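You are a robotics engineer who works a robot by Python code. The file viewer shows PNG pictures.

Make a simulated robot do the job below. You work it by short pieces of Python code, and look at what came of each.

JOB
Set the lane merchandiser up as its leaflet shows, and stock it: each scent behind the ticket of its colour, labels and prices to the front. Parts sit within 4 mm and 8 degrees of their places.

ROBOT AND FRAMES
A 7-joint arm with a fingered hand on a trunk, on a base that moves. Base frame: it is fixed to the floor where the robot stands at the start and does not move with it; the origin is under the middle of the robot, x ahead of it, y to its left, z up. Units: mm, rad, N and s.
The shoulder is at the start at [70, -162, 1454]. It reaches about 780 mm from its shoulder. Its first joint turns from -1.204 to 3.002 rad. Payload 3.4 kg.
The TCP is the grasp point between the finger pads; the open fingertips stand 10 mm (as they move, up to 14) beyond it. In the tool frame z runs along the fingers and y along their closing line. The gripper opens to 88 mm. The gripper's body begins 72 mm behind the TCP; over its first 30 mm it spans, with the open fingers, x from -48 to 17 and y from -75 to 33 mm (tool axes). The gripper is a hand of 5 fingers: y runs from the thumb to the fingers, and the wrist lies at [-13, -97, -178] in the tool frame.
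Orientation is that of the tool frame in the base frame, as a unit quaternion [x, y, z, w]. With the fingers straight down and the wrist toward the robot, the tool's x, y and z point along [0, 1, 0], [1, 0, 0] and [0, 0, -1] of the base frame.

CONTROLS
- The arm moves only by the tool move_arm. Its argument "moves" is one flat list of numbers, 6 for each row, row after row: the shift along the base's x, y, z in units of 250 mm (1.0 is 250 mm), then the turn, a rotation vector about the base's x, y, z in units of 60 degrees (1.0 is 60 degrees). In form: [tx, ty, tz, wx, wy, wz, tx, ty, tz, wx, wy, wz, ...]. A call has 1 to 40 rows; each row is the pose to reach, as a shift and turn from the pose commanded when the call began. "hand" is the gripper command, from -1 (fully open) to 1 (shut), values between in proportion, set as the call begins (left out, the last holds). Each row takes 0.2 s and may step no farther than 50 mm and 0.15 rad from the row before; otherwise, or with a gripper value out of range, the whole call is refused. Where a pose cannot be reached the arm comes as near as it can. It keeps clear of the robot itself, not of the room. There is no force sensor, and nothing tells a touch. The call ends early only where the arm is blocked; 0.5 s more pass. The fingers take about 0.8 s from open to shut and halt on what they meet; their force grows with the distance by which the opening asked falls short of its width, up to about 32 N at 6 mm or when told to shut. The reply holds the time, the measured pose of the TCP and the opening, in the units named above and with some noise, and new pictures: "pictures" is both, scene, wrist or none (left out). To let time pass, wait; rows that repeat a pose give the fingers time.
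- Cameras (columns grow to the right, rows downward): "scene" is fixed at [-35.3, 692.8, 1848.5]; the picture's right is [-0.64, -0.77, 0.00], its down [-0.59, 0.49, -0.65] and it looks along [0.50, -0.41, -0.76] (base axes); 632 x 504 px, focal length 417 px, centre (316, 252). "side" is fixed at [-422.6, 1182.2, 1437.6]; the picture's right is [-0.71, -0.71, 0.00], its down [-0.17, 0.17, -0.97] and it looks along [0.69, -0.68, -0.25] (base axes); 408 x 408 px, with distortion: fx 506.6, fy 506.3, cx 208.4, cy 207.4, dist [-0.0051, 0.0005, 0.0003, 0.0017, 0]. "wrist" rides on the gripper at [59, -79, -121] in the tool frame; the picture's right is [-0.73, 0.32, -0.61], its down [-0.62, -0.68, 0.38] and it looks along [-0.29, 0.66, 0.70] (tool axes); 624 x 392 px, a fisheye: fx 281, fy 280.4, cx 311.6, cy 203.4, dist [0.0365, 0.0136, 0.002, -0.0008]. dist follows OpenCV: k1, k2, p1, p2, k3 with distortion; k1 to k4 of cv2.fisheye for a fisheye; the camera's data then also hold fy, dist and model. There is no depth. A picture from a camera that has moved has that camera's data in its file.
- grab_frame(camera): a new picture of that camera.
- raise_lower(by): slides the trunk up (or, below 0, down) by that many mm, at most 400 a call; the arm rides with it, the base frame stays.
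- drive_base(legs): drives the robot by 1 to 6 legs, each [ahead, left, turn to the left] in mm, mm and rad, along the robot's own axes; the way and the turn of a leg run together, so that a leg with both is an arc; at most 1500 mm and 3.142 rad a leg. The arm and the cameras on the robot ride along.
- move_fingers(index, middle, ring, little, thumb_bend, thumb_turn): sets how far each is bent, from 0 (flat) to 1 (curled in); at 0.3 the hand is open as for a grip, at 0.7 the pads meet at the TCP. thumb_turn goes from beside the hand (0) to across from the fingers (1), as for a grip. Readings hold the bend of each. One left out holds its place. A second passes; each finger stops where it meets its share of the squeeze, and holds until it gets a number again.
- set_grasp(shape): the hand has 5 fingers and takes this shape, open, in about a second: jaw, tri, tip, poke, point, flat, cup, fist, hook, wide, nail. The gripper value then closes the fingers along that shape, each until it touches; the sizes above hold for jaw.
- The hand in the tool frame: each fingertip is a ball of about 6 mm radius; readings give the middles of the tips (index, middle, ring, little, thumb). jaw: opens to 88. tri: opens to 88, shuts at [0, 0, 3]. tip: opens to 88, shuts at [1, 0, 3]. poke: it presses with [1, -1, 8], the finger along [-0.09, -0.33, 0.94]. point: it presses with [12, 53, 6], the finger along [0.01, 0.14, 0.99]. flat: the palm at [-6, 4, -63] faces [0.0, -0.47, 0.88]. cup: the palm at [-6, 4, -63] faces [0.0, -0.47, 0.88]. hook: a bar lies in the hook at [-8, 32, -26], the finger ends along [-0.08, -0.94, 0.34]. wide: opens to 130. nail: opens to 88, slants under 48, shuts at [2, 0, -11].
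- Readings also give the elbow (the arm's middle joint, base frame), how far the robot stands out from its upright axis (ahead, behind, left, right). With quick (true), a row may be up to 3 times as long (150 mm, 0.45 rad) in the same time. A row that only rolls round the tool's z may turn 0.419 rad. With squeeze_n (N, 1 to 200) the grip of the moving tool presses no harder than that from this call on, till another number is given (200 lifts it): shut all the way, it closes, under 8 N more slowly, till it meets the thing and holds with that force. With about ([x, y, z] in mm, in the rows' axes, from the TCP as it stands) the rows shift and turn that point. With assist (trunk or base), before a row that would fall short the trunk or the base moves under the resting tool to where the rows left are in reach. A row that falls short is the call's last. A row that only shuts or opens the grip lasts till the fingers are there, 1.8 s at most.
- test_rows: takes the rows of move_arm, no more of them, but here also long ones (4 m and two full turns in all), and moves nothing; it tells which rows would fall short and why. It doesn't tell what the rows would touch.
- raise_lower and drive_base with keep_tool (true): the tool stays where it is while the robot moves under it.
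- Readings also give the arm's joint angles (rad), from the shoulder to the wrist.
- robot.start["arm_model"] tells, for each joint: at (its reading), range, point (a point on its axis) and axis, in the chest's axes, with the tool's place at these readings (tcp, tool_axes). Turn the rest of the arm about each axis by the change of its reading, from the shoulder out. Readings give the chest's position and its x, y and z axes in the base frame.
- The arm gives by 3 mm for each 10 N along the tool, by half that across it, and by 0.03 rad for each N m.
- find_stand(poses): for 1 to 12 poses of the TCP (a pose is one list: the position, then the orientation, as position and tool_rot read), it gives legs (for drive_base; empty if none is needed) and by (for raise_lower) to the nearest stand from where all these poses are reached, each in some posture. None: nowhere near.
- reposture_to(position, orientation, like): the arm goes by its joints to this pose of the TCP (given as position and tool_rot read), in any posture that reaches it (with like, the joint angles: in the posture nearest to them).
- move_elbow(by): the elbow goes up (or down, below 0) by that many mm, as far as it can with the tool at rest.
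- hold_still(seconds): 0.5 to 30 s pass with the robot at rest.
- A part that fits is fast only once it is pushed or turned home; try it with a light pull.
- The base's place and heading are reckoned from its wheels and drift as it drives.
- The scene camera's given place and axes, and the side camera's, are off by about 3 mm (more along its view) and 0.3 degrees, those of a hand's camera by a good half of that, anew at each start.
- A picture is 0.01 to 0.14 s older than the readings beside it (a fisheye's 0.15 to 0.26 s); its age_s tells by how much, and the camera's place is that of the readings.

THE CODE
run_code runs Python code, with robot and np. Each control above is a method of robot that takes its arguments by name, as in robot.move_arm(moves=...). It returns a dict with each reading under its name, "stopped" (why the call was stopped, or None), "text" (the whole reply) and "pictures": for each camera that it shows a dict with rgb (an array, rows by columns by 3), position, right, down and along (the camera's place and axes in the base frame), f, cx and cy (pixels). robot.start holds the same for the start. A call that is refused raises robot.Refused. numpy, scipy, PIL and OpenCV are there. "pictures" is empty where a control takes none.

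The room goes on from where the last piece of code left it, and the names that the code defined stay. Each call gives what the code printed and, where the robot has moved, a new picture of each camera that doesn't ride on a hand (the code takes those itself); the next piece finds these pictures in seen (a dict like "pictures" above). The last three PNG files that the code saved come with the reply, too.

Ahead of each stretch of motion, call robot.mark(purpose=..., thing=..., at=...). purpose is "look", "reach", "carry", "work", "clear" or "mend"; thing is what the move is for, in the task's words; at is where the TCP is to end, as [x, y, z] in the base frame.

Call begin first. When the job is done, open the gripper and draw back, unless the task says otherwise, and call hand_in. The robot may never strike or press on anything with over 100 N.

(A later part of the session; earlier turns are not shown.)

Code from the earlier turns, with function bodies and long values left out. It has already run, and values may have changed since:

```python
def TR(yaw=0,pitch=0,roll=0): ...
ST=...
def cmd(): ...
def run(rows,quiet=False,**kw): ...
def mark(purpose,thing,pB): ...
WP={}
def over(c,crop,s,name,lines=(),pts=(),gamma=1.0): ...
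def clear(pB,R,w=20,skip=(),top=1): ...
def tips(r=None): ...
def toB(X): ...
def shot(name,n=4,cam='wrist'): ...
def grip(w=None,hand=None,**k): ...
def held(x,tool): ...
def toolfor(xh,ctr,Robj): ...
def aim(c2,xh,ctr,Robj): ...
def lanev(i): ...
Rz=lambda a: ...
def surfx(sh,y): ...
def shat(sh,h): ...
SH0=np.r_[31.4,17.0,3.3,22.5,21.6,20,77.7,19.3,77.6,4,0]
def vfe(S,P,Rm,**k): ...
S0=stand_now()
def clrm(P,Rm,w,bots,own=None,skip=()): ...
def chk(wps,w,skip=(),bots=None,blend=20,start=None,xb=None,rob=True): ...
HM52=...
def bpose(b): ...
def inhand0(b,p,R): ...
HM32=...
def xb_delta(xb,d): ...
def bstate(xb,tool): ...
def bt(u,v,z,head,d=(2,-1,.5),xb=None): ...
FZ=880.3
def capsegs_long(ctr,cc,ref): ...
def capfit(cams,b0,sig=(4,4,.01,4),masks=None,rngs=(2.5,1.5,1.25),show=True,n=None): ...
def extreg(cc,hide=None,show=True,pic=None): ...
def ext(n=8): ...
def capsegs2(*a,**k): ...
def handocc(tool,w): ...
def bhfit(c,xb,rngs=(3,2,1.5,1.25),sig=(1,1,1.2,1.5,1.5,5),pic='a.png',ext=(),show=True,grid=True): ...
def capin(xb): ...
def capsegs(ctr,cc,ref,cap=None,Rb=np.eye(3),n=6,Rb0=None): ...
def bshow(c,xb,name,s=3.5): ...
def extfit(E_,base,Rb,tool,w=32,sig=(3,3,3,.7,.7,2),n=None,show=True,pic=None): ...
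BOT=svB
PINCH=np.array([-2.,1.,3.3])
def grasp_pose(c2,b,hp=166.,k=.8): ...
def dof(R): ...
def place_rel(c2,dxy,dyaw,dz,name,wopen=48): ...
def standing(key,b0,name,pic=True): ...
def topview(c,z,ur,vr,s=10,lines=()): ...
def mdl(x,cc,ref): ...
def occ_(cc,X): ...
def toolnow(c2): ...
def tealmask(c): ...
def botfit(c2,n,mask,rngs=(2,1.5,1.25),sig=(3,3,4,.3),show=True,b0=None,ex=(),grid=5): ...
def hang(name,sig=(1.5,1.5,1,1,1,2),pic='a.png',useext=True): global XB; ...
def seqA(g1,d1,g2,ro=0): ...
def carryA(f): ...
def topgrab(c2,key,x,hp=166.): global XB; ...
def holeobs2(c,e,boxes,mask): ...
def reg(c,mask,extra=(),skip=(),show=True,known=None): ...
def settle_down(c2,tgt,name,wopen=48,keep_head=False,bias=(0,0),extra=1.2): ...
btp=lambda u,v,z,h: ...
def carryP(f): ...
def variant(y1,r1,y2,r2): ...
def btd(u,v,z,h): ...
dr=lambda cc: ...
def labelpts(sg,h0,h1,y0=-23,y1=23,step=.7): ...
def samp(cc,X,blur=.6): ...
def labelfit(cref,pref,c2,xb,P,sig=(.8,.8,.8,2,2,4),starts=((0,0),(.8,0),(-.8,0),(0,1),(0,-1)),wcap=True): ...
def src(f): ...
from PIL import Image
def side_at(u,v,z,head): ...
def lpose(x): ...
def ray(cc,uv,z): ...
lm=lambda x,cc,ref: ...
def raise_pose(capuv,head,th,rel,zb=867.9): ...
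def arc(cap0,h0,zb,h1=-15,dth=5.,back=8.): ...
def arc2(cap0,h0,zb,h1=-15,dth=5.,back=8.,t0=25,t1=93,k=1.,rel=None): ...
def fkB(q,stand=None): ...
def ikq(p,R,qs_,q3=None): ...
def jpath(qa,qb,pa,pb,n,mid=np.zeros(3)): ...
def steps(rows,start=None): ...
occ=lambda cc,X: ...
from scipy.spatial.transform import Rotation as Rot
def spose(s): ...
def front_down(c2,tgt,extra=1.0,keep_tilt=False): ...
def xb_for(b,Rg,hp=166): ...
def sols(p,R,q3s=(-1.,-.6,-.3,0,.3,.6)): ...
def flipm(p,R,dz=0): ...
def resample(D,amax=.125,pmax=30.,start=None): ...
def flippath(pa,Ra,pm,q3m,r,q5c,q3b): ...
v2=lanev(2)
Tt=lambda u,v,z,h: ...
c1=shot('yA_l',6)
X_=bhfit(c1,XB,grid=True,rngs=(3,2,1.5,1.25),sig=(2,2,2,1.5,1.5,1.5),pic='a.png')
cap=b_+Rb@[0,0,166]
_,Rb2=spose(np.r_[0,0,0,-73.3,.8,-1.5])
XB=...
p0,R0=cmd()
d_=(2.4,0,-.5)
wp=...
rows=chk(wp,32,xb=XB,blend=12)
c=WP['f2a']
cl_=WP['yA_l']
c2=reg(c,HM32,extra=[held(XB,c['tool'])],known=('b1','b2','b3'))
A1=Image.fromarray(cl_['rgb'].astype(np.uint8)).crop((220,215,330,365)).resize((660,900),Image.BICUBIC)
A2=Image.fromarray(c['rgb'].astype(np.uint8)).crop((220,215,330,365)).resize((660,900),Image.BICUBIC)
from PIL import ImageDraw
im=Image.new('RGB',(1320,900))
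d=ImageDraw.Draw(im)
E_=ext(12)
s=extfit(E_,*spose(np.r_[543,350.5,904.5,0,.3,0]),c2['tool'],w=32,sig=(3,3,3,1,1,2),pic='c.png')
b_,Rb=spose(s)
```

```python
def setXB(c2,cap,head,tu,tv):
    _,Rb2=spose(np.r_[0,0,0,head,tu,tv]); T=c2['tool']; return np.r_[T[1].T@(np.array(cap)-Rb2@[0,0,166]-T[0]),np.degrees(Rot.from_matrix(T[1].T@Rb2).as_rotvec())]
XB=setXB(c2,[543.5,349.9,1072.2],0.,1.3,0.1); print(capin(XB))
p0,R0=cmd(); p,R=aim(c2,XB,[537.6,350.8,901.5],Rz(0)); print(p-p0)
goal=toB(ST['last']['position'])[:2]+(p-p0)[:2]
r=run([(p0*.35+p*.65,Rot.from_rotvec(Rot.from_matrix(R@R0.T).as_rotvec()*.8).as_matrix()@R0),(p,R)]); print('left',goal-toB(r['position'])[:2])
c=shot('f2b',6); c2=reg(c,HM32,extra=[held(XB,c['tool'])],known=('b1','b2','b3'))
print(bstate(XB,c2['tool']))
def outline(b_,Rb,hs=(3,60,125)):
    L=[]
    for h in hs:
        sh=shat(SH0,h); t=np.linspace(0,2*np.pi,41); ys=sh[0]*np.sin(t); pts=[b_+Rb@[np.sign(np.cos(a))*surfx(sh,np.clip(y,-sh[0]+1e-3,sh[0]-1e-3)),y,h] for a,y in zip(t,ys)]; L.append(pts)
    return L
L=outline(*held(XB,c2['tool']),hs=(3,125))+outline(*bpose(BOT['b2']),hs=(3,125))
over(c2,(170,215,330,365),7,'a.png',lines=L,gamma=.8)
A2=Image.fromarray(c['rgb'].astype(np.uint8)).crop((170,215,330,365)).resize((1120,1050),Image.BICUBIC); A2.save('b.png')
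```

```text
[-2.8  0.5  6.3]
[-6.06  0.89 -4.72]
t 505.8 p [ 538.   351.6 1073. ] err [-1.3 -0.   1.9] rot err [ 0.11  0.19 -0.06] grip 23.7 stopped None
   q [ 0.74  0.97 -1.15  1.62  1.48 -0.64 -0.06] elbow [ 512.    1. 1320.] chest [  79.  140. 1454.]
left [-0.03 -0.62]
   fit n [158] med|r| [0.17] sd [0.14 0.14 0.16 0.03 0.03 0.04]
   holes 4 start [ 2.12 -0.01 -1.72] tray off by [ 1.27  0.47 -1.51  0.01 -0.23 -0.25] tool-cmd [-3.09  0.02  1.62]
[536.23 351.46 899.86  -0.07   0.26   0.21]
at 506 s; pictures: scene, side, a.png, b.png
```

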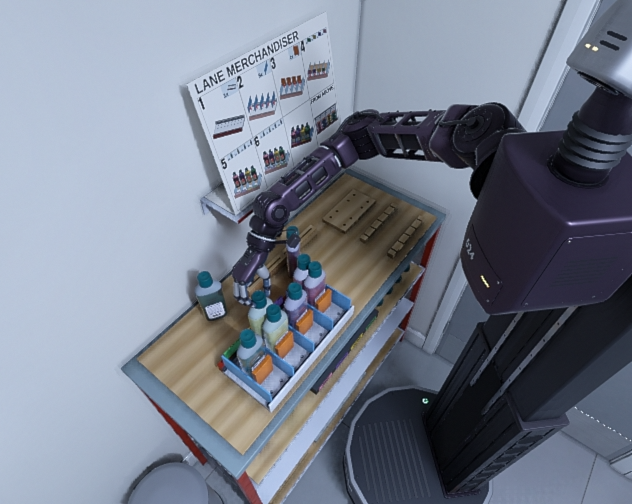

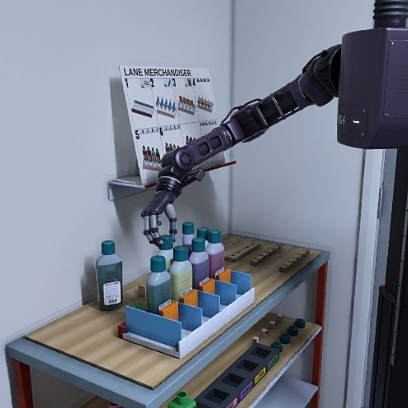

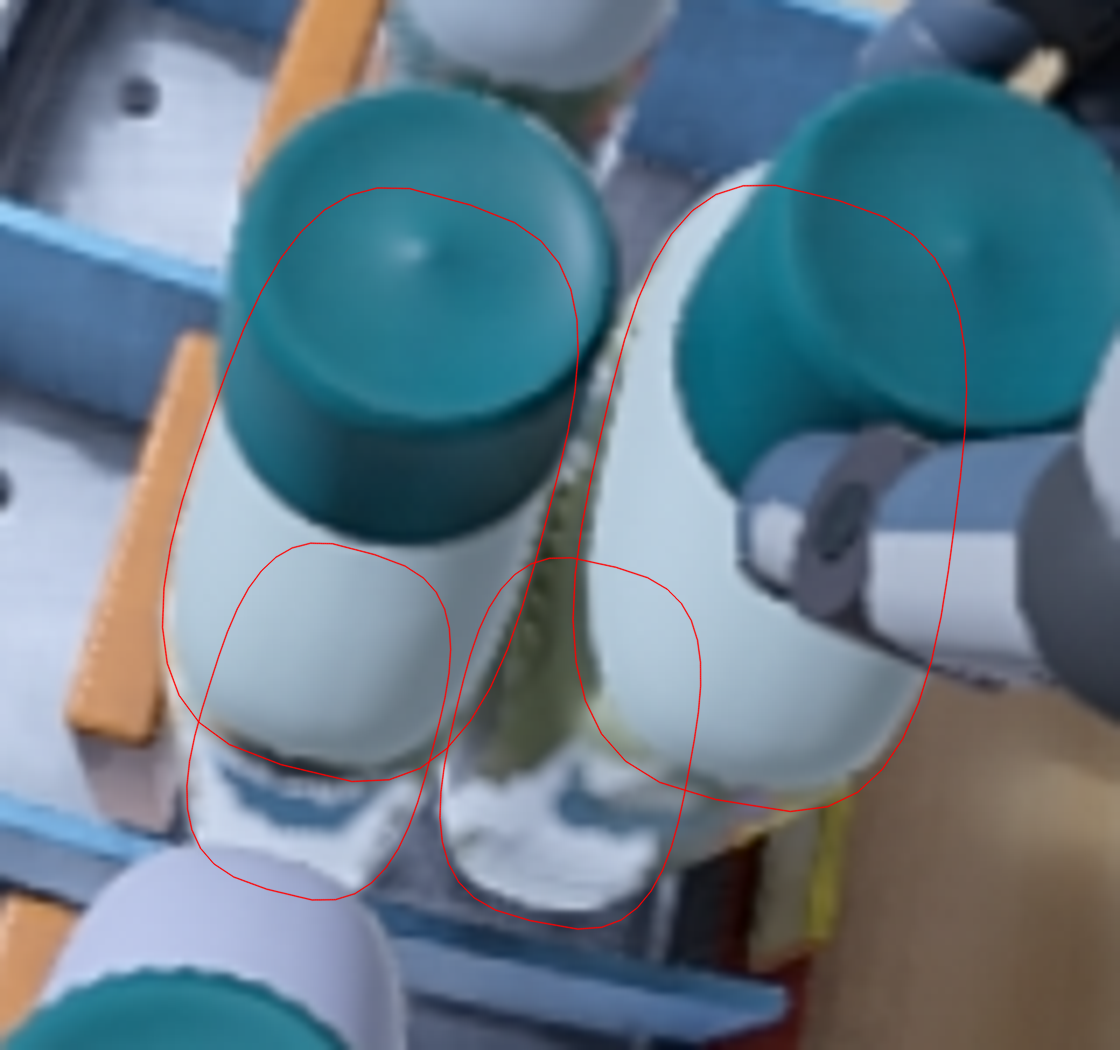

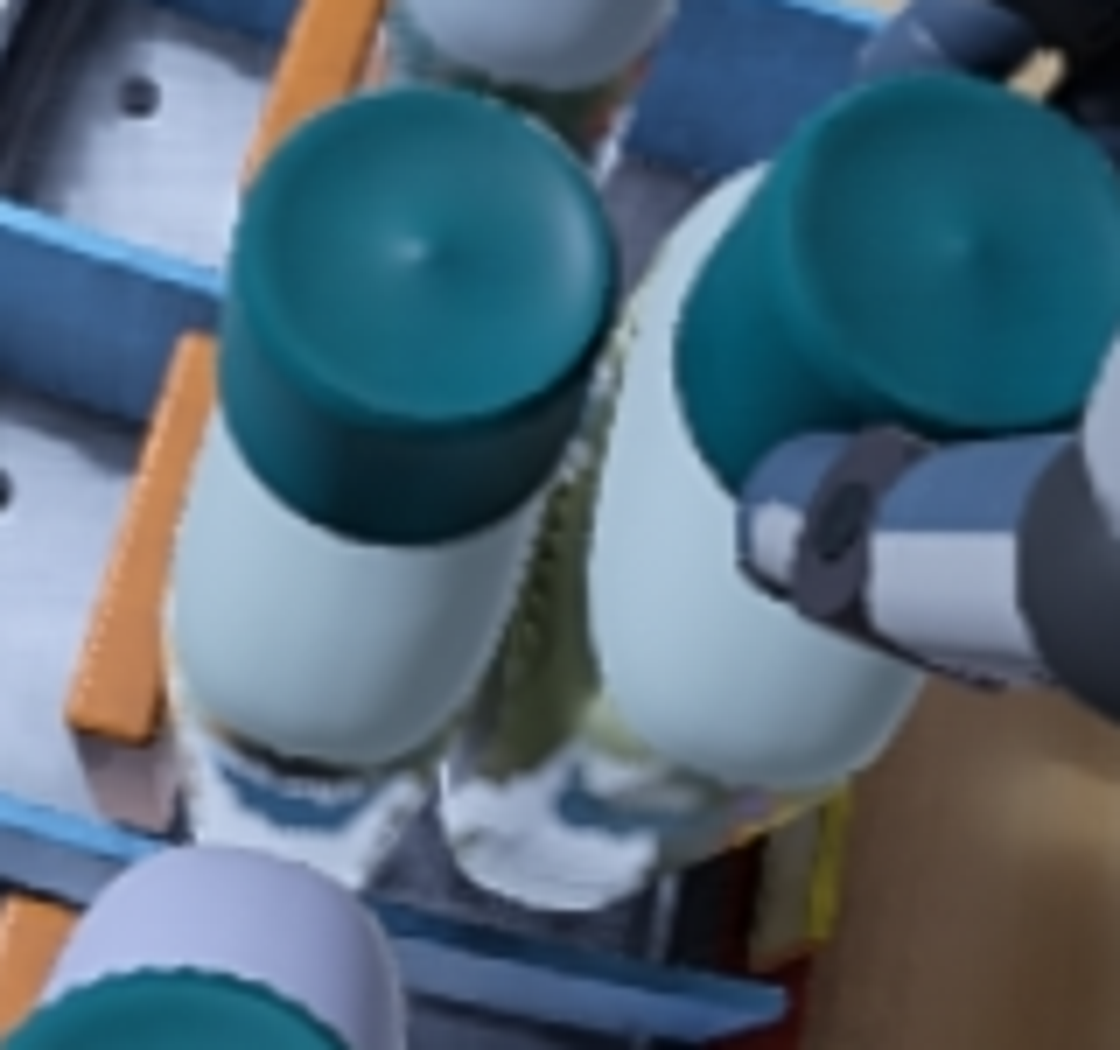

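```python
p0,R0=cmd(); g0=toB(ST['last']['position']); q_=p0+[.7,-.3,0]
run([(q_-[0,0,z],R0) for z in (2,6,12,17,20,22)]); print(toB(ST['last']['position'])-g0)
c=shot('f2c',6); c2=reg(c,HM32,extra=[held(XB,c['tool'])],known=('b1','b2','b3'))
print(bstate(XB,c2['tool']))
X_=bhfit(c2,XB,grid=False,rngs=(2,1.5,1.25),sig=(1.5,1.5,1.5,.5,.5,1),pic=None); print(bstate(X_,c2['tool']),capin(X_))
L=outline(*held(XB,c2['tool']),hs=(3,125))+outline(*bpose(BOT['b2']),hs=(3,125))
over(c2,(170,215,330,365),7,'a.png',lines=L,gamma=.8)
```

```text
t 507.3 p [ 540.1  351.5 1052. ] err [0.1 0.2 2.9] rot err [ 0.22  0.17 -0.08] grip 23.8 stopped None
   q [ 0.71  0.94 -1.15  1.55  1.51 -0.61 -0.13] elbow [ 504.    6. 1307.] chest [  79.  141. 1453.]
[  2.12  -0.12 -21.  ]
   fit n [165] med|r| [0.19] sd [0.11 0.11 0.13 0.03 0.03 0.03]
   holes 4 start [ 2.13 -0.01 -1.72] tray off by [ 0.59  1.35 -0.4  -0.23 -0.13 -0.2 ] tool-cmd [-1.37 -0.5   3.49]
[538.99 351.63 879.74  -0.07   0.16  -0.12]
   fit n [27] med|r| [0.12] sd [0.12 0.38 0.55 0.31 0.28 0.73]
   change in hand [0.07 0.09 0.85 0.76 0.46 0.4 ]
[537.73 353.9  880.62   0.34   0.62  -0.87] [-2.6  0.6  5.5]
at 507 s; pictures: scene, side, a.png
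```

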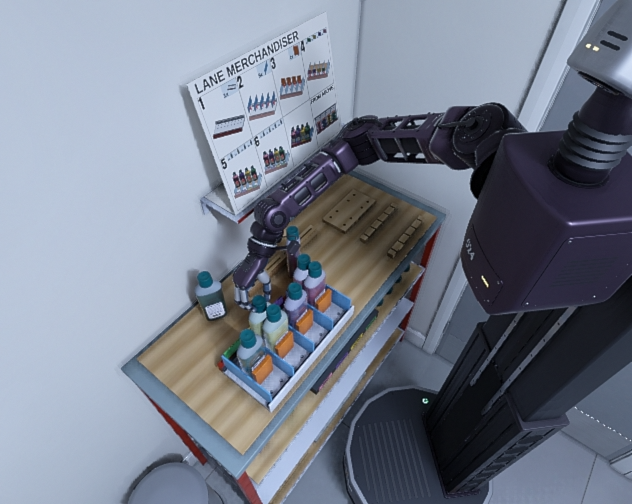

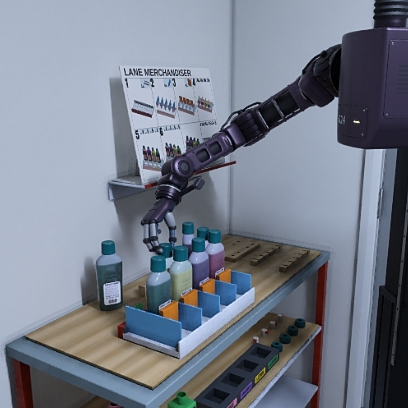

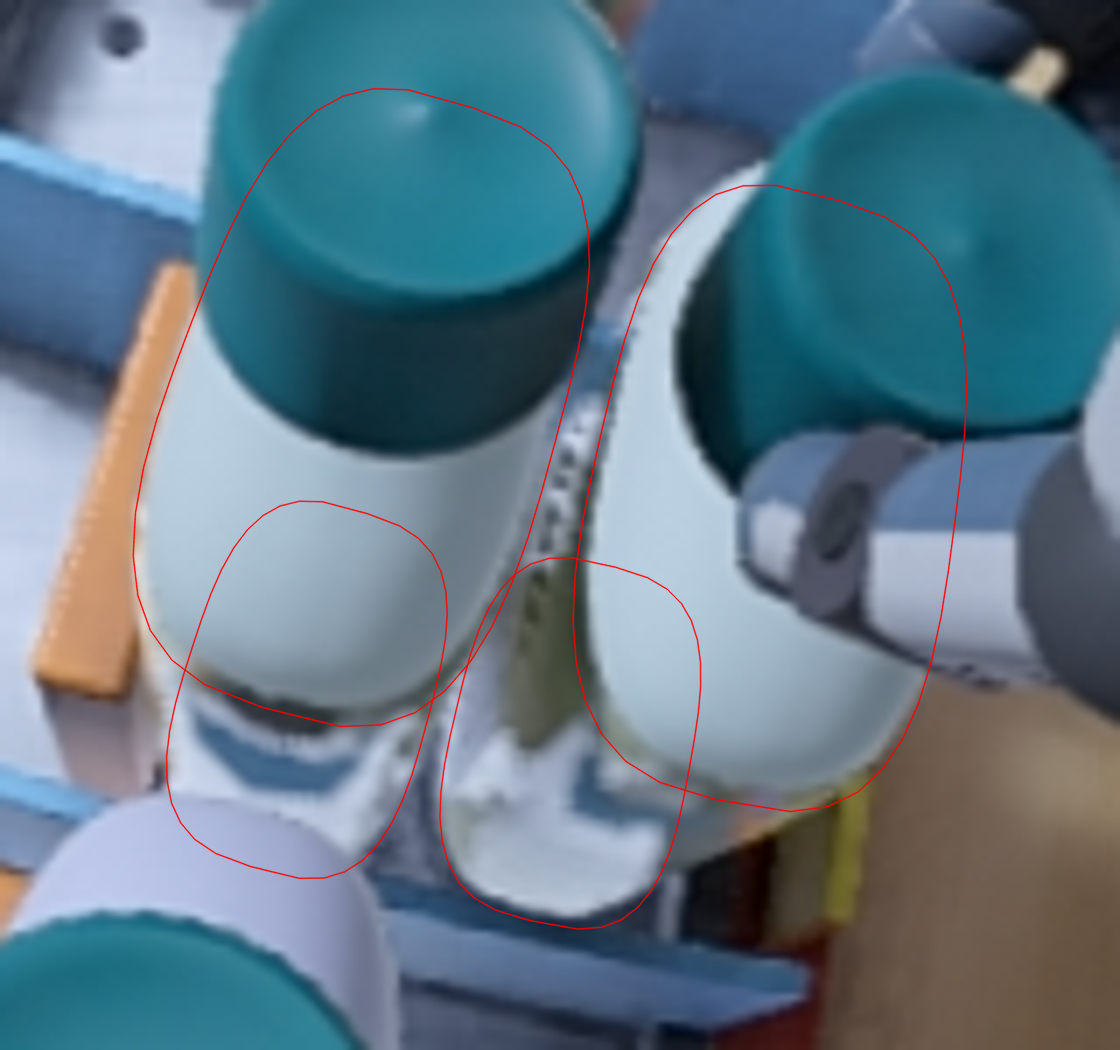

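```python
mark('clear','front lemon bottle',cmd()[0]+[0,0,30]); grip(47)
c2=standing('f2',[538,352,0.,FZ],'f2s')
for k in ('b1','b2','b3'):
    x,L=botfit(c2,k,HM52|HM32,show=False,grid=2); print(k,x,BOT[k])
E_=ext(10)
x,L=botfit(c2,'greenA',HM52|HM32,show=False,grid=3,ex=E_); print('greenA',x, extfit(E_,*bpose(BOT['greenA']),c2['tool'],w=47,sig=(3,3,.3,.01,.01,4),n='greenA',show=False))
```

```text
tips [[7.4, 28.0, 2.5], [-8.2, 29.7, 4.0], [-20.6, -4.5, -47.1], [-31.4, -6.2, -53.1], [-0.2, -31.1, 2.0]] bend [0.49, 0.48, 0.96, 0.97, 0.49, 1.0] w 47.1
   joint [537.44 354.38   3.57 880.18] wrist [537.44 354.46   4.14 880.17] ext [537.6  354.27 880.01   2.98] tool-cmd [-1.8  -0.82  1.46]
b1 [497.65 274.31   2.   880.41] [498.1 273.8   2.  880.3]
b2 [498.   349.38  -2.28 880.59] [498.1 349.1  -1.3 880.3]
b3 [499.54 431.56  -0.9  880.3 ] [499.1 431.1  -2.5 880.3]
greenA [700.09 374.06 -30.44 864.63] [700.47 373.72 864.48 -29.97  -0.    -0.  ]
at 509 s; pictures: scene, side, c.png, a.png
```

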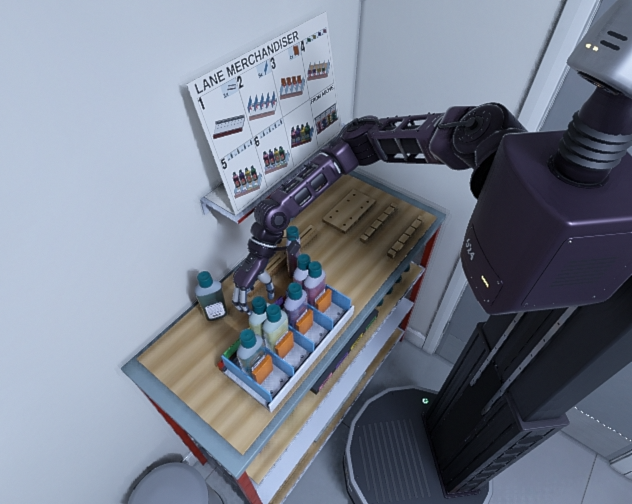

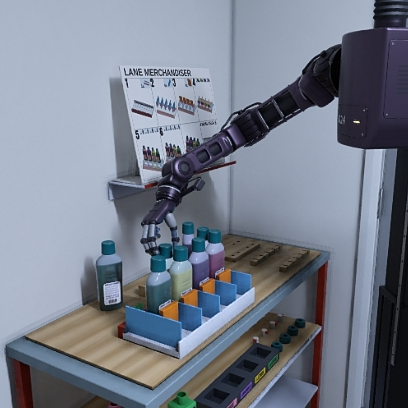

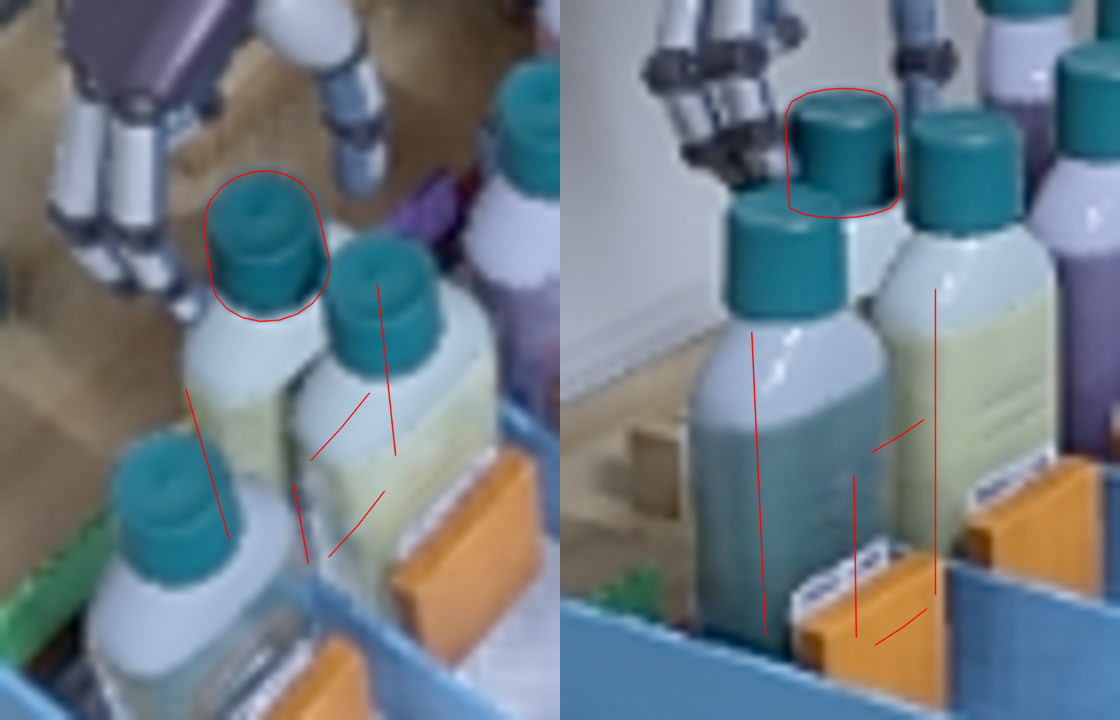

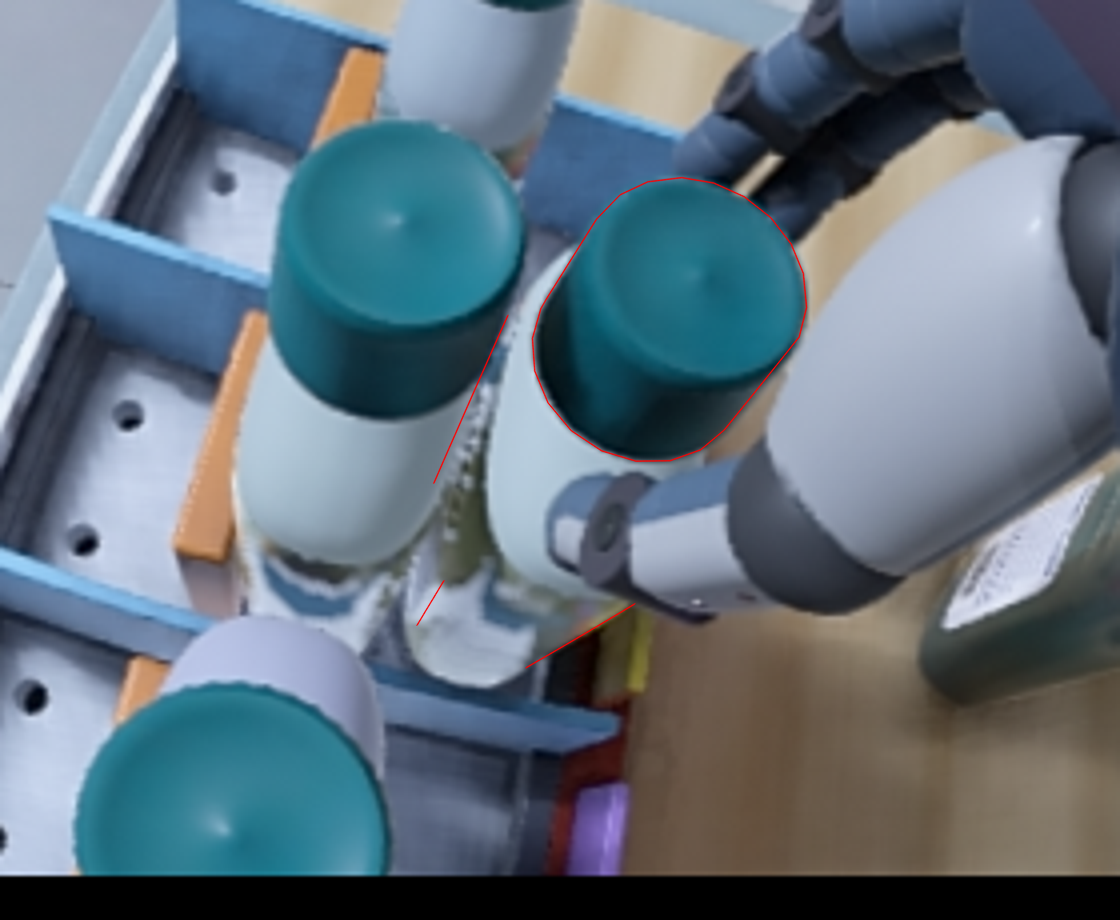

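```python
xf=np.array([537.5,354.35,2.,FZ]); BOT['f2']=xf
Rg=TR(80,0,0); dC=np.array([2.4,.5,-1.2])
pg=np.r_[xf[:2],FZ+165.5]-Rg@PINCH+dC
rows=chk([(pg,Rg,30)],47,blend=2); print([clear(p-dC,R,47) for p,R in rows])
mark('mend','front lemon bottle',pg)
run(rows+[rows[-1]])
c=shot('f2r',6); c2=reg(c,HM52|HM32,known=('b1','b2','b3')); E_=ext(10)
x,L=botfit(c2,'f2',HM52|HM32,ex=E_); print(x,'cap in tool',capin(inhand0(np.r_[x[:3],FZ],*c2['tool'])))
over(c2,(120,100,400,360),4,'a.png',lines=L,gamma=.8)
```

```text
rows 5 hand (3.5, 'f2') at row 0, ik 0.55 at row 3 forearm axis (94, 'shelf') | every row is in reach
[(3.0, 'f2'), (3.9, 'f2'), (4.9, 'f2'), (5.3, 'f2'), (5.4, 'f2')]
t 510.1 p [ 538.1  355.3 1048.5] err [0.3 1.1 0.6] rot err [-0.2   0.15 -0.13] grip 47.1 stopped None
   q [ 0.71  0.93 -1.19  1.74  0.88 -0.7   0.24] elbow [ 502.    8. 1304.] chest [  79.  141. 1453.]
   fit n [166] med|r| [0.18] sd [0.18 0.12 0.11 0.03 0.04 0.04]
   holes 5 start [ 2.26  0.1  -1.  ] tray off by [ 1.69  1.06 -0.22 -0.52 -0.7   0.29] tool-cmd [-3.27 -0.84  1.38]
   fit n [14, 10, 4] med|r| [0.14, 0.19, 0.2] sd [0.24 0.13 3.35 0.24]
[537.72 353.89   3.49 880.27] cap in tool [-3.1  1.1  2.9]
at 510 s; pictures: scene, side, a.png
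```

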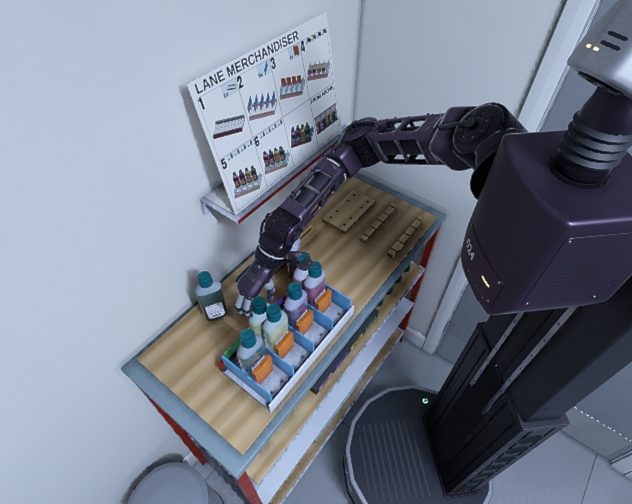

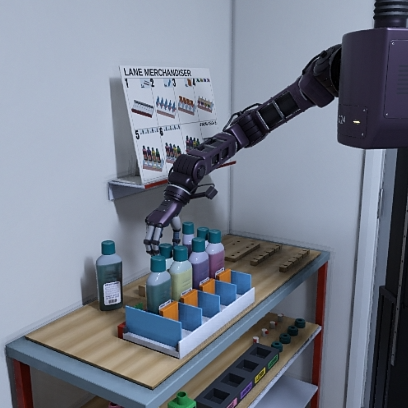

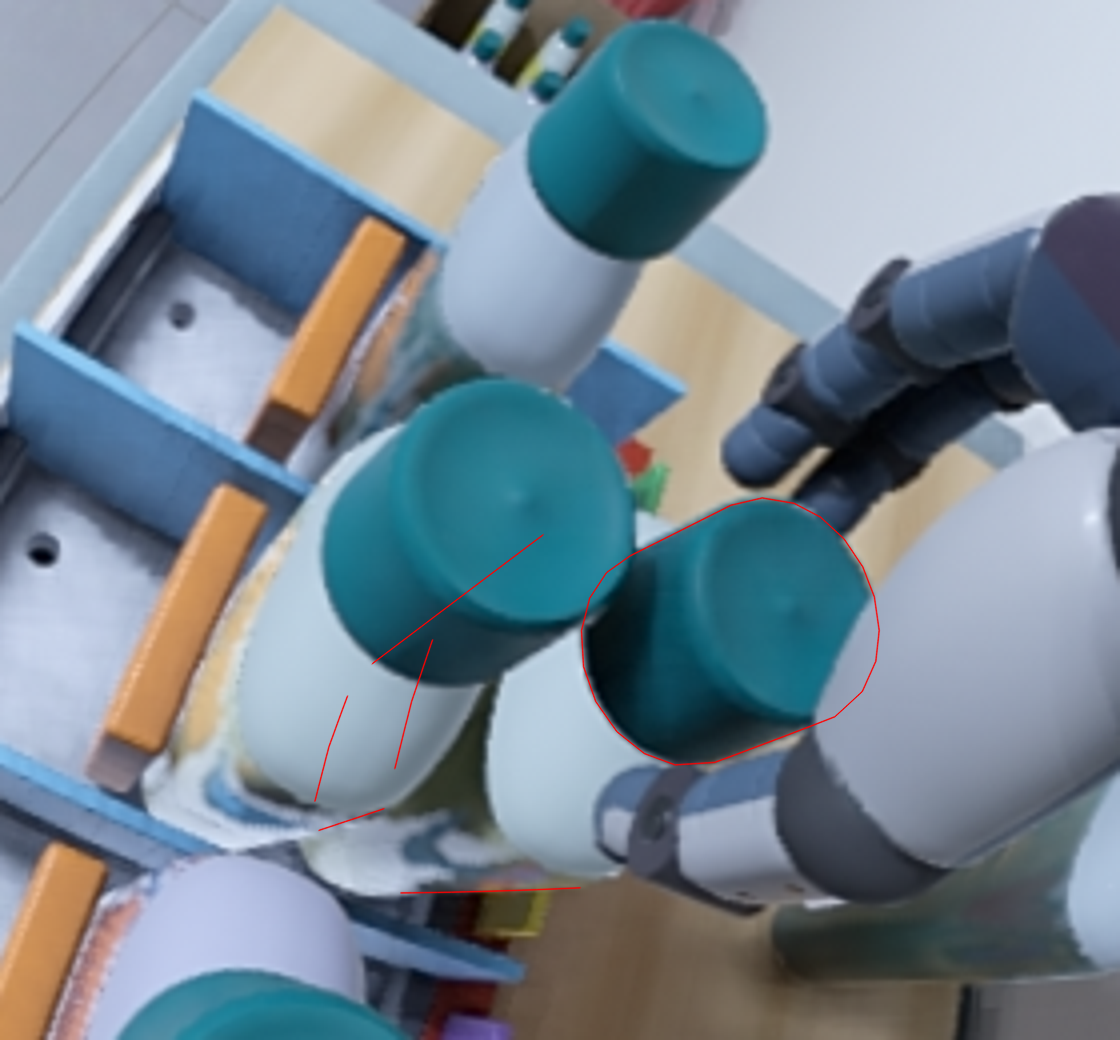

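```python
cS=c2; bS=np.array([537.6,354.1,2.5,FZ]); XB=inhand0(bS,*c2['tool']); BOT.pop('f2')
g0=toB(ST['last']['position'])
grip(hand=1,squeeze_n=20)
p0,R0=cmd(); R2=Rz(-2)@R0
mark('mend','front lemon bottle',p0+[0,-3.2,0])
r=run([(p0+[0,0,2],R0),(p0+[0,-.8,4],R0),(p0+[0,-3.4,4],R2)]); tips(); print(toB(r['position'])-g0)
c=shot('f2m',6); c2=reg(c,HM32,extra=[held(XB,c['tool'])],known=('b1','b2','b3'))
print(bstate(XB,c2['tool']))
X_=bhfit(c2,XB,grid=False,rngs=(3,2,1.5,1.25),sig=(1.5,1.5,1.,.7,.7,1),pic='a.png'); print(bstate(X_,c2['tool']),capin(X_))
def pair(ca,cb,box,s=6,name='b.png'):
    w,h=(box[2]-box[0])*s,(box[3]-box[1])*s; im=Image.new('RGB',(2*w,h))
    for i,cc in enumerate((ca,cb)): im.paste(Image.fromarray(cc['rgb'].astype(np.uint8)).crop(box).resize((w,h),Image.BICUBIC),(i*w,0))
    d=ImageDraw.Draw(im)
    for y in range(0,h,20*s): d.line([(0,y),(2*w,y)],fill=(255,0,0))
    for x_ in range(0,w,20*s): d.line([(x_,0),(x_,h)],fill=(255,0,0)); d.line([(x_+w,0),(x_+w,h)],fill=(255,0,0))
    im.save(name)
pair(cS,c2,(180,215,300,345))
```

```text
tips [[7.0, 19.0, 3.0], [-7.7, 19.4, 3.2], [-20.6, -5.6, -46.8], [-30.5, -5.7, -53.0], [-0.5, -22.5, 2.2]] bend [0.58, 0.58, 0.96, 0.97, 0.55, 1.0] w 28.3
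t 512.5 p [ 538.3  352.2 1051.5] err [ 0.5  1.4 -0.4] rot err [ 0.05  0.22 -0.08] grip 25.0 stopped None
   q [ 0.69  0.94 -1.17  1.77  0.84 -0.71  0.3 ] elbow [ 505.    4. 1305.] chest [  79.  141. 1453.]
   tips [[8.2, 17.7, 3.4], [-7.4, 19.3, 3.3], [-21.8, -6.2, -53.1], [-30.9, -5.9, -58.8], [-0.1, -20.8, 2.1]] bend [0.59, 0.59, 1.0, 1.0, 0.56, 1.0] w 25.0
[ 0.2 -3.1  3. ]
   fit n [179] med|r| [0.18] sd [0.13 0.11 0.12 0.03 0.04 0.04]
   holes 5 start [ 2.25  0.03 -1.01] tray off by [ 0.98  0.78  0.   -0.3   0.09 -0.16] tool-cmd [-2.07  0.6   0.99]
[540.78 351.86 883.96   1.06  -0.67   0.07]
   fit n [18] med|r| [0.08] sd [0.31 0.38 0.78 0.28 0.64 0.99]
   change in hand [-0.34 -0.17  0.65 -0.07  0.06  0.13]
[540.27 351.47 884.61   1.18  -0.61   0.14] [-2.7  1.   2.3]
at 513 s; pictures: scene, side, a.png, b.png
```

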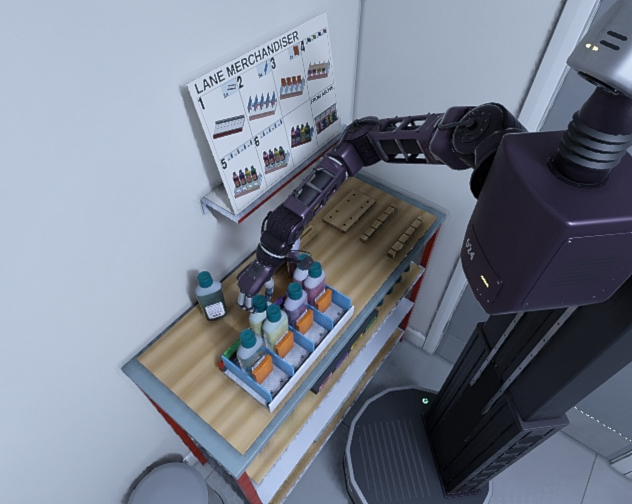

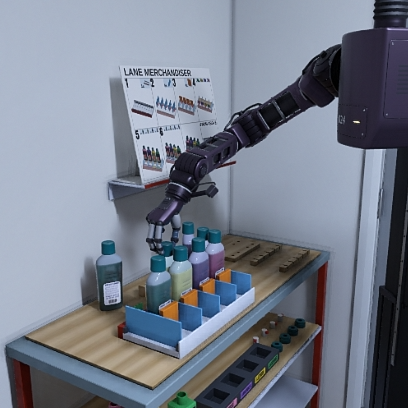

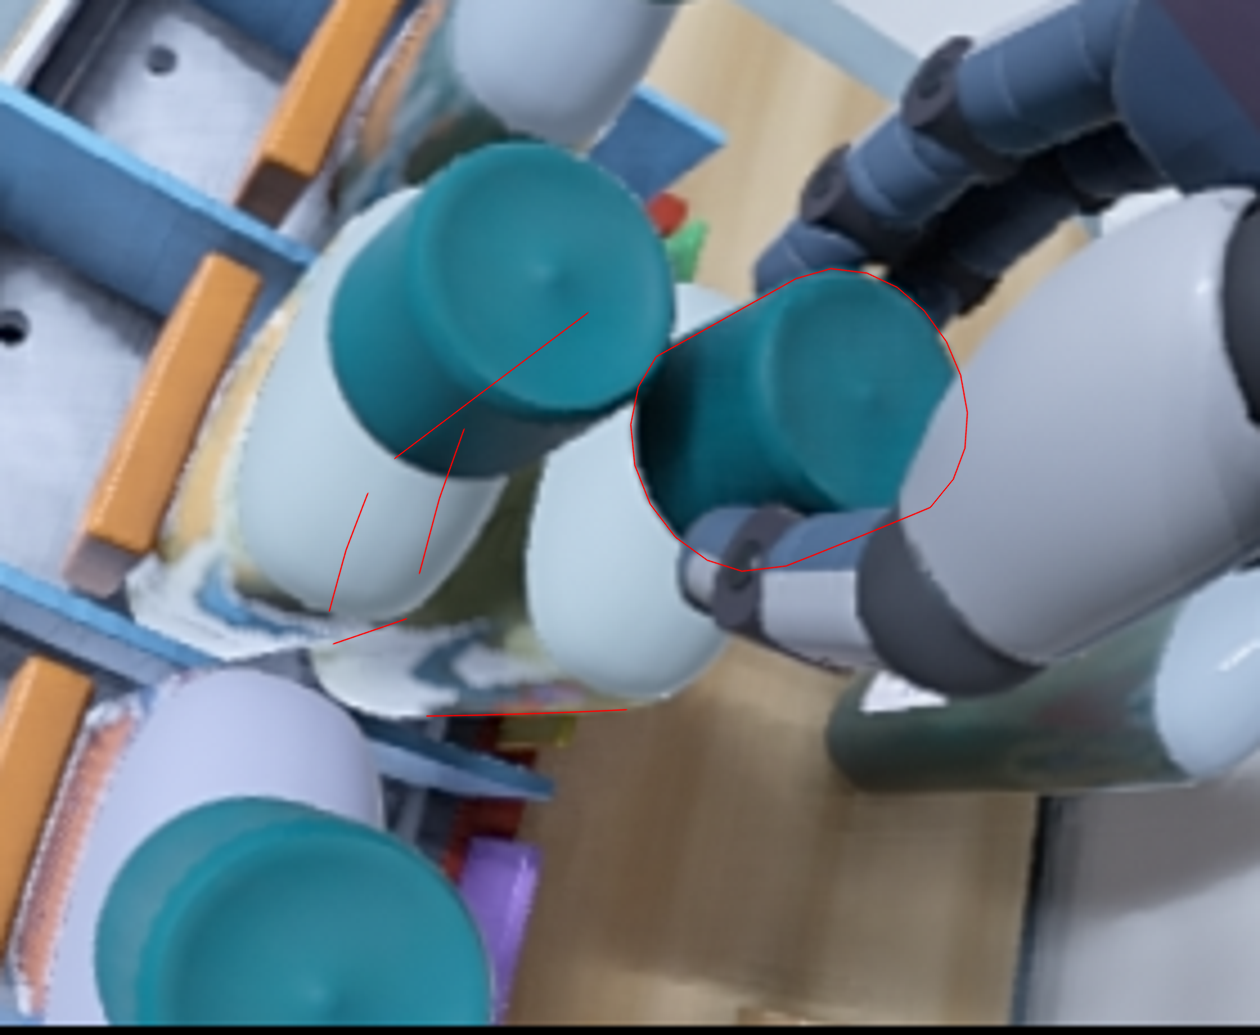

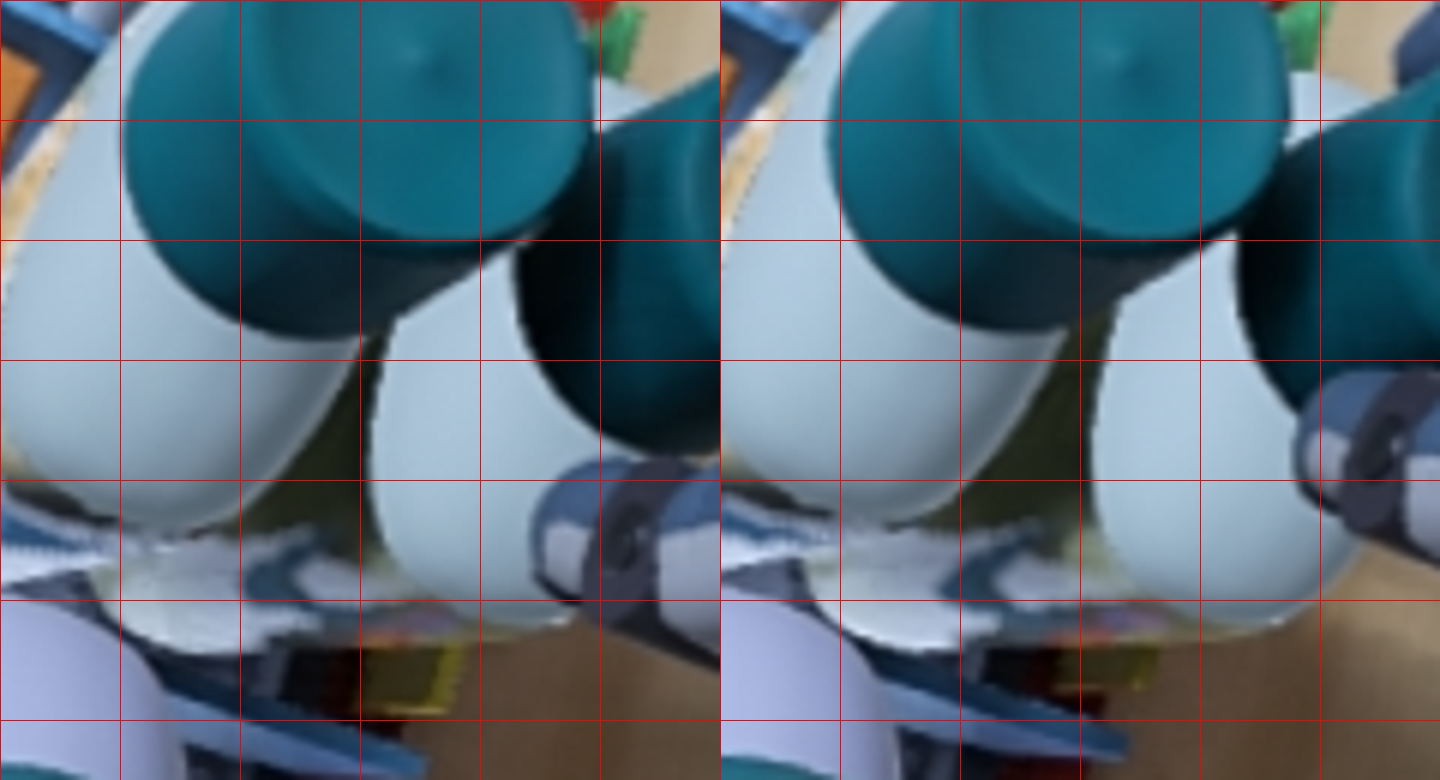

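```python
p0,R0=cmd(); g1=toB(ST['last']['position'])
r=run([(p0+[-.2,0,-2.5],R0),(p0+[-.3,0,-4.6],R0)]); print(toB(r['position'])-g1)
mark('clear','front lemon bottle',cmd()[0]+[0,0,30]); grip(47)
c2=standing('f2',[537.4,351.2,0.5,FZ],'f2s2')
```

```text
t 513.5 p [ 535.6  352.2 1048.1] err [-1.8  1.4  0.8] rot err [0.05 0.22 0.03] grip 23.5 stopped None
   q [ 0.69  0.93 -1.17  1.76  0.83 -0.71  0.3 ] elbow [ 503.    8. 1302.] chest [  79.  141. 1453.]
[-2.65  0.02 -3.4 ]
   tips [[8.5, 29.2, 3.6], [-8.3, 30.2, 3.3], [-20.7, -5.0, -46.8], [-31.1, -7.0, -52.9], [-0.3, -29.5, 2.9]] bend [0.48, 0.48, 0.96, 0.97, 0.49, 1.0] w 46.6
   joint [537.76 352.57   1.46 880.32] wrist [537.01 352.31   2.1  880.41] ext [537.86 352.55 880.26   0.77] tool-cmd [-3.25  0.81  0.75]
at 515 s; pictures: scene, side, c.png, a.png
```

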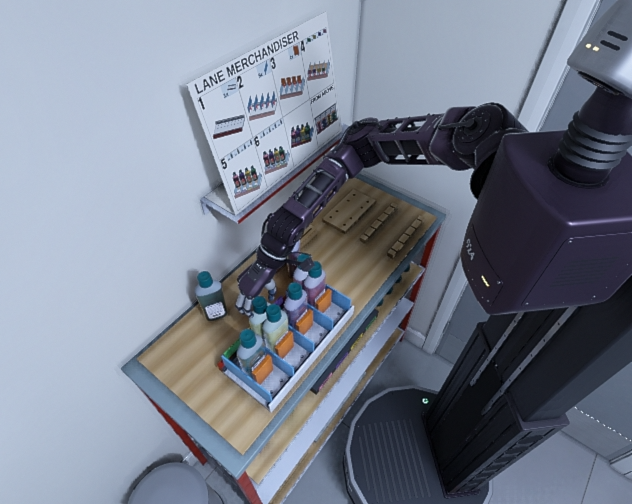

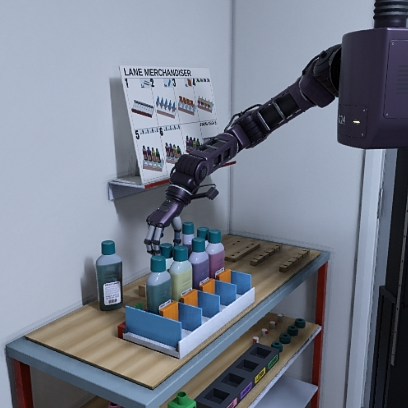

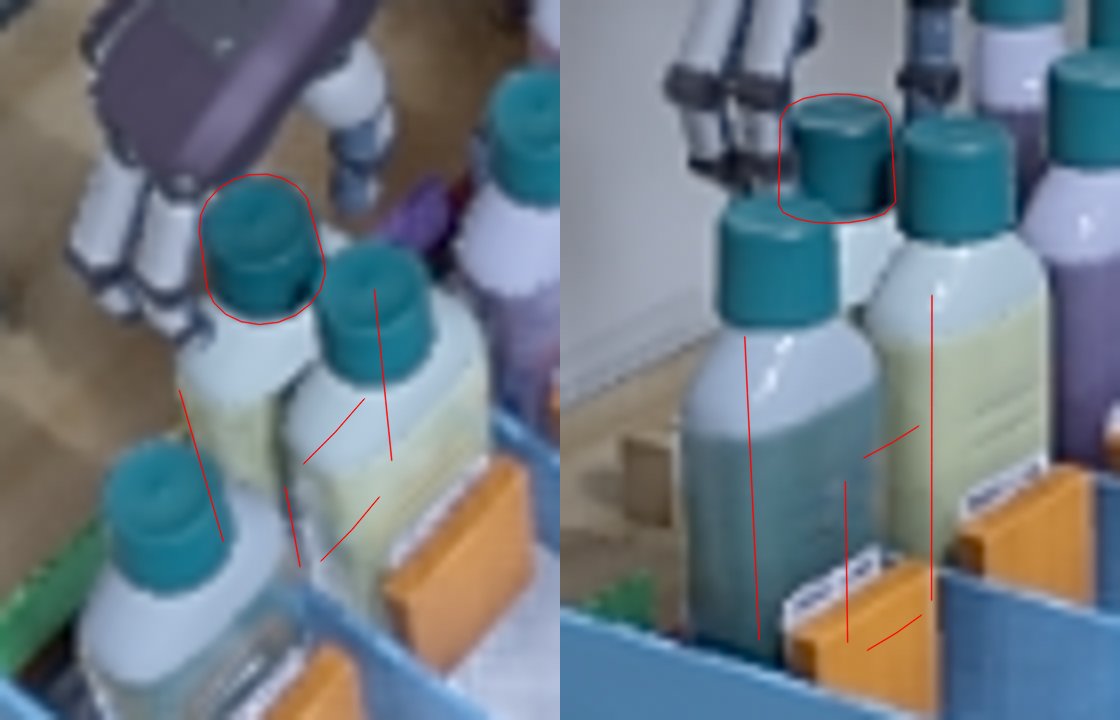

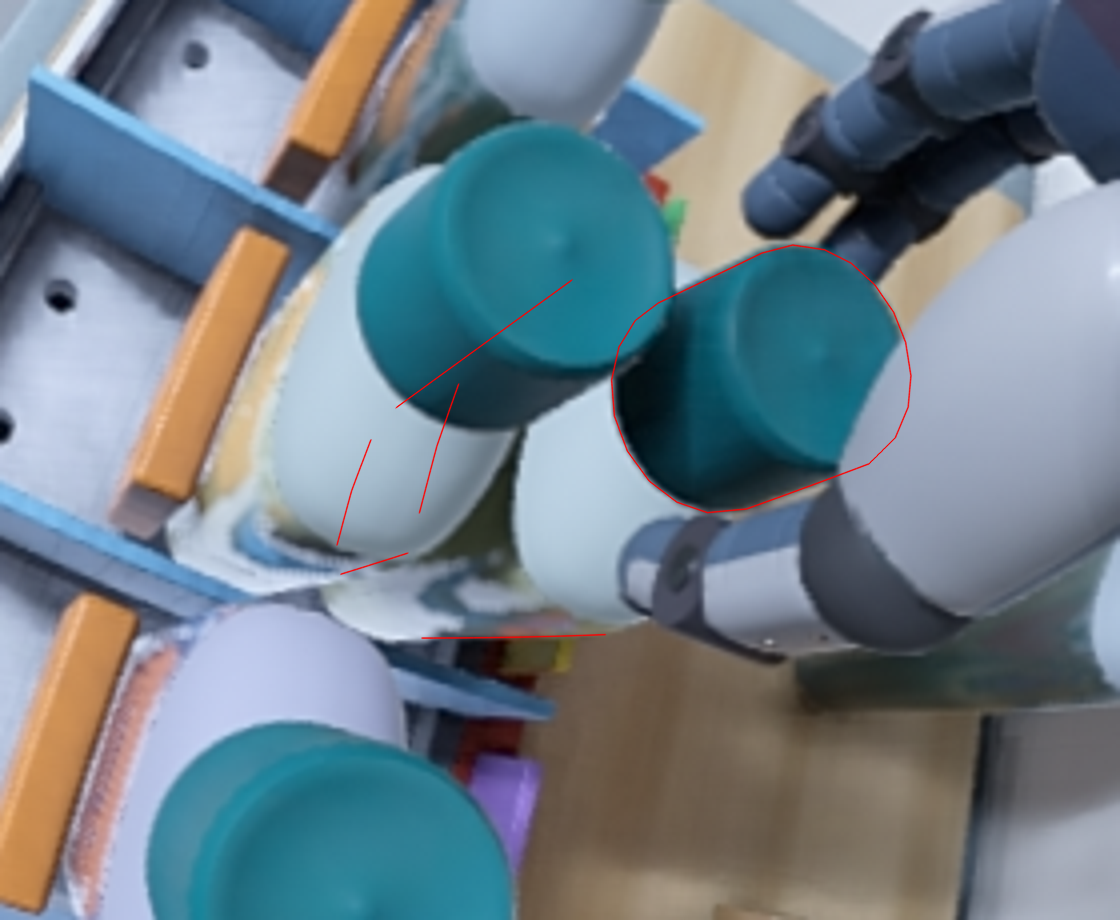

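```python
BOT['f2']=np.array([537.6,352.4,1.2,FZ]); BOT['greenA']=np.array([700.3,373.8,-30.2,864.5])
b=BOT['greenA']; bots={k:v for k,v in BOT.items() if k!='greenA'}; v3=lanev(3); res=[]
for yw in (25,30,35,40,45,50):
  for pt in (-5,0,5):
    for rl in (0,-5,-10,-15):
        Rg=TR(yw,pt,rl); pg,xb=xb_for(b,Rg); pp,Rp=toolfor(xb,[537.2,v3,FZ],Rz(0))
        a=min(clear(pg,Rg,50,skip=('greenA',)),clear(pg+[-3,0,28],Rg,50,skip=('greenA',))); cp=clrm(pp[None],Rp[None],46,bots)[0]
        ik=vfe(S0,np.array([pg,pp,pp+[10,0,85]]),np.array([Rg,Rp,Rp]))
        if min(cp,a[0])>7.5 and ik.min()>0: res.append((yw,pt,rl,a,round(float(cp),1),ik.round(2).tolist()))
for r_ in sorted(res,key=lambda r:(abs(r[1])>0,-r[2]))[:40]: print(r_)
```

```text
(30, 0, 0, (18.4, 'shelf'), 10.0, [0.52, 0.45, 0.28])
(35, 0, 0, (11.3, 'shelf'), 12.5, [0.57, 0.48, 0.32])
(30, 0, -5, (32.2, 'shelf'), 8.7, [0.45, 0.36, 0.27])
(35, 0, -5, (24.7, 'shelf'), 11.0, [0.5, 0.42, 0.28])
(40, 0, -5, (17.4, 'shelf'), 13.3, [0.55, 0.47, 0.3])
(45, 0, -5, (10.4, 'shelf'), 15.5, [0.6, 0.48, 0.35])
(35, 0, -10, (38.4, 'shelf'), 9.2, [0.43, 0.35, 0.25])
(40, 0, -10, (30.7, 'shelf'), 11.6, [0.49, 0.41, 0.28])
(45, 0, -10, (23.1, 'shelf'), 13.9, [0.54, 0.46, 0.29])
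(50, 0, -10, (15.6, 'shelf'), 16.2, [0.59, 0.48, 0.34])
(40, 0, -15, (44.0, 'shelf'), 9.9, [0.43, 0.34, 0.24])
(45, 0, -15, (36.2, 'shelf'), 12.3, [0.48, 0.4, 0.28])
(50, 0, -15, (28.2, 'shelf'), 14.6, [0.54, 0.46, 0.28])
(25, 5, 0, (25.3, 'shelf'), 7.6, [0.5, 0.45, 0.28])
(30, -5, 0, (21.9, 'shelf'), 9.6, [0.48, 0.38, 0.27])
(30, 5, 0, (18.1, 'shelf'), 10.1, [0.56, 0.49, 0.34])
(35, -5, 0, (16.5, 'shelf'), 12.0, [0.52, 0.42, 0.27])
(35, 5, 0, (10.2, 'shelf'), 12.6, [0.63, 0.51, 0.4])
(40, -5, 0, (11.7, 'shelf'), 14.4, [0.56, 0.45, 0.28])
(30, -5, -5, (33.9, 'wall'), 8.7, [0.42, 0.3, 0.22])
(30, 5, -5, (30.8, 'shelf'), 8.3, [0.48, 0.43, 0.28])
(35, -5, -5, (29.1, 'shelf'), 11.1, [0.46, 0.35, 0.27])
(35, 5, -5, (23.5, 'shelf'), 10.8, [0.55, 0.49, 0.32])
(40, -5, -5, (23.3, 'shelf'), 13.4, [0.5, 0.39, 0.27])
(40, 5, -5, (15.2, 'shelf'), 13.3, [0.61, 0.5, 0.38])
(45, -5, -5, (17.9, 'shelf'), 15.5, [0.54, 0.43, 0.27])
(50, -5, -5, (13.0, 'shelf'), 17.5, [0.58, 0.46, 0.29])
(30, -5, -10, (36.7, 'wall'), 7.7, [0.4, 0.26, 0.14])
(35, -5, -10, (36.3, 'wall'), 9.7, [0.4, 0.28, 0.19])
(35, 5, -10, (36.1, 'shelf'), 9.1, [0.47, 0.42, 0.29])
(40, -5, -10, (35.6, 'shelf'), 11.8, [0.44, 0.33, 0.25])
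(40, 5, -10, (28.7, 'shelf'), 11.7, [0.54, 0.49, 0.31])
(45, -5, -10, (29.3, 'shelf'), 13.9, [0.49, 0.38, 0.28])
(45, 5, -10, (20.3, 'shelf'), 14.2, [0.6, 0.5, 0.37])
(50, -5, -10, (23.2, 'shelf'), 16.0, [0.53, 0.42, 0.28])
(50, 5, -10, (11.6, 'shelf'), 16.6, [0.64, 0.55, 0.43])
(35, -5, -15, (39.7, 'wall'), 8.0, [0.38, 0.26, 0.12])
(40, -5, -15, (40.0, 'wall'), 10.1, [0.4, 0.27, 0.18])
(40, 5, -15, (41.1, 'shelf'), 10.0, [0.47, 0.41, 0.29])
(45, -5, -15, (40.5, 'wall'), 12.2, [0.43, 0.32, 0.23])
at 515 s; pictures: none, as the robot has not moved
```

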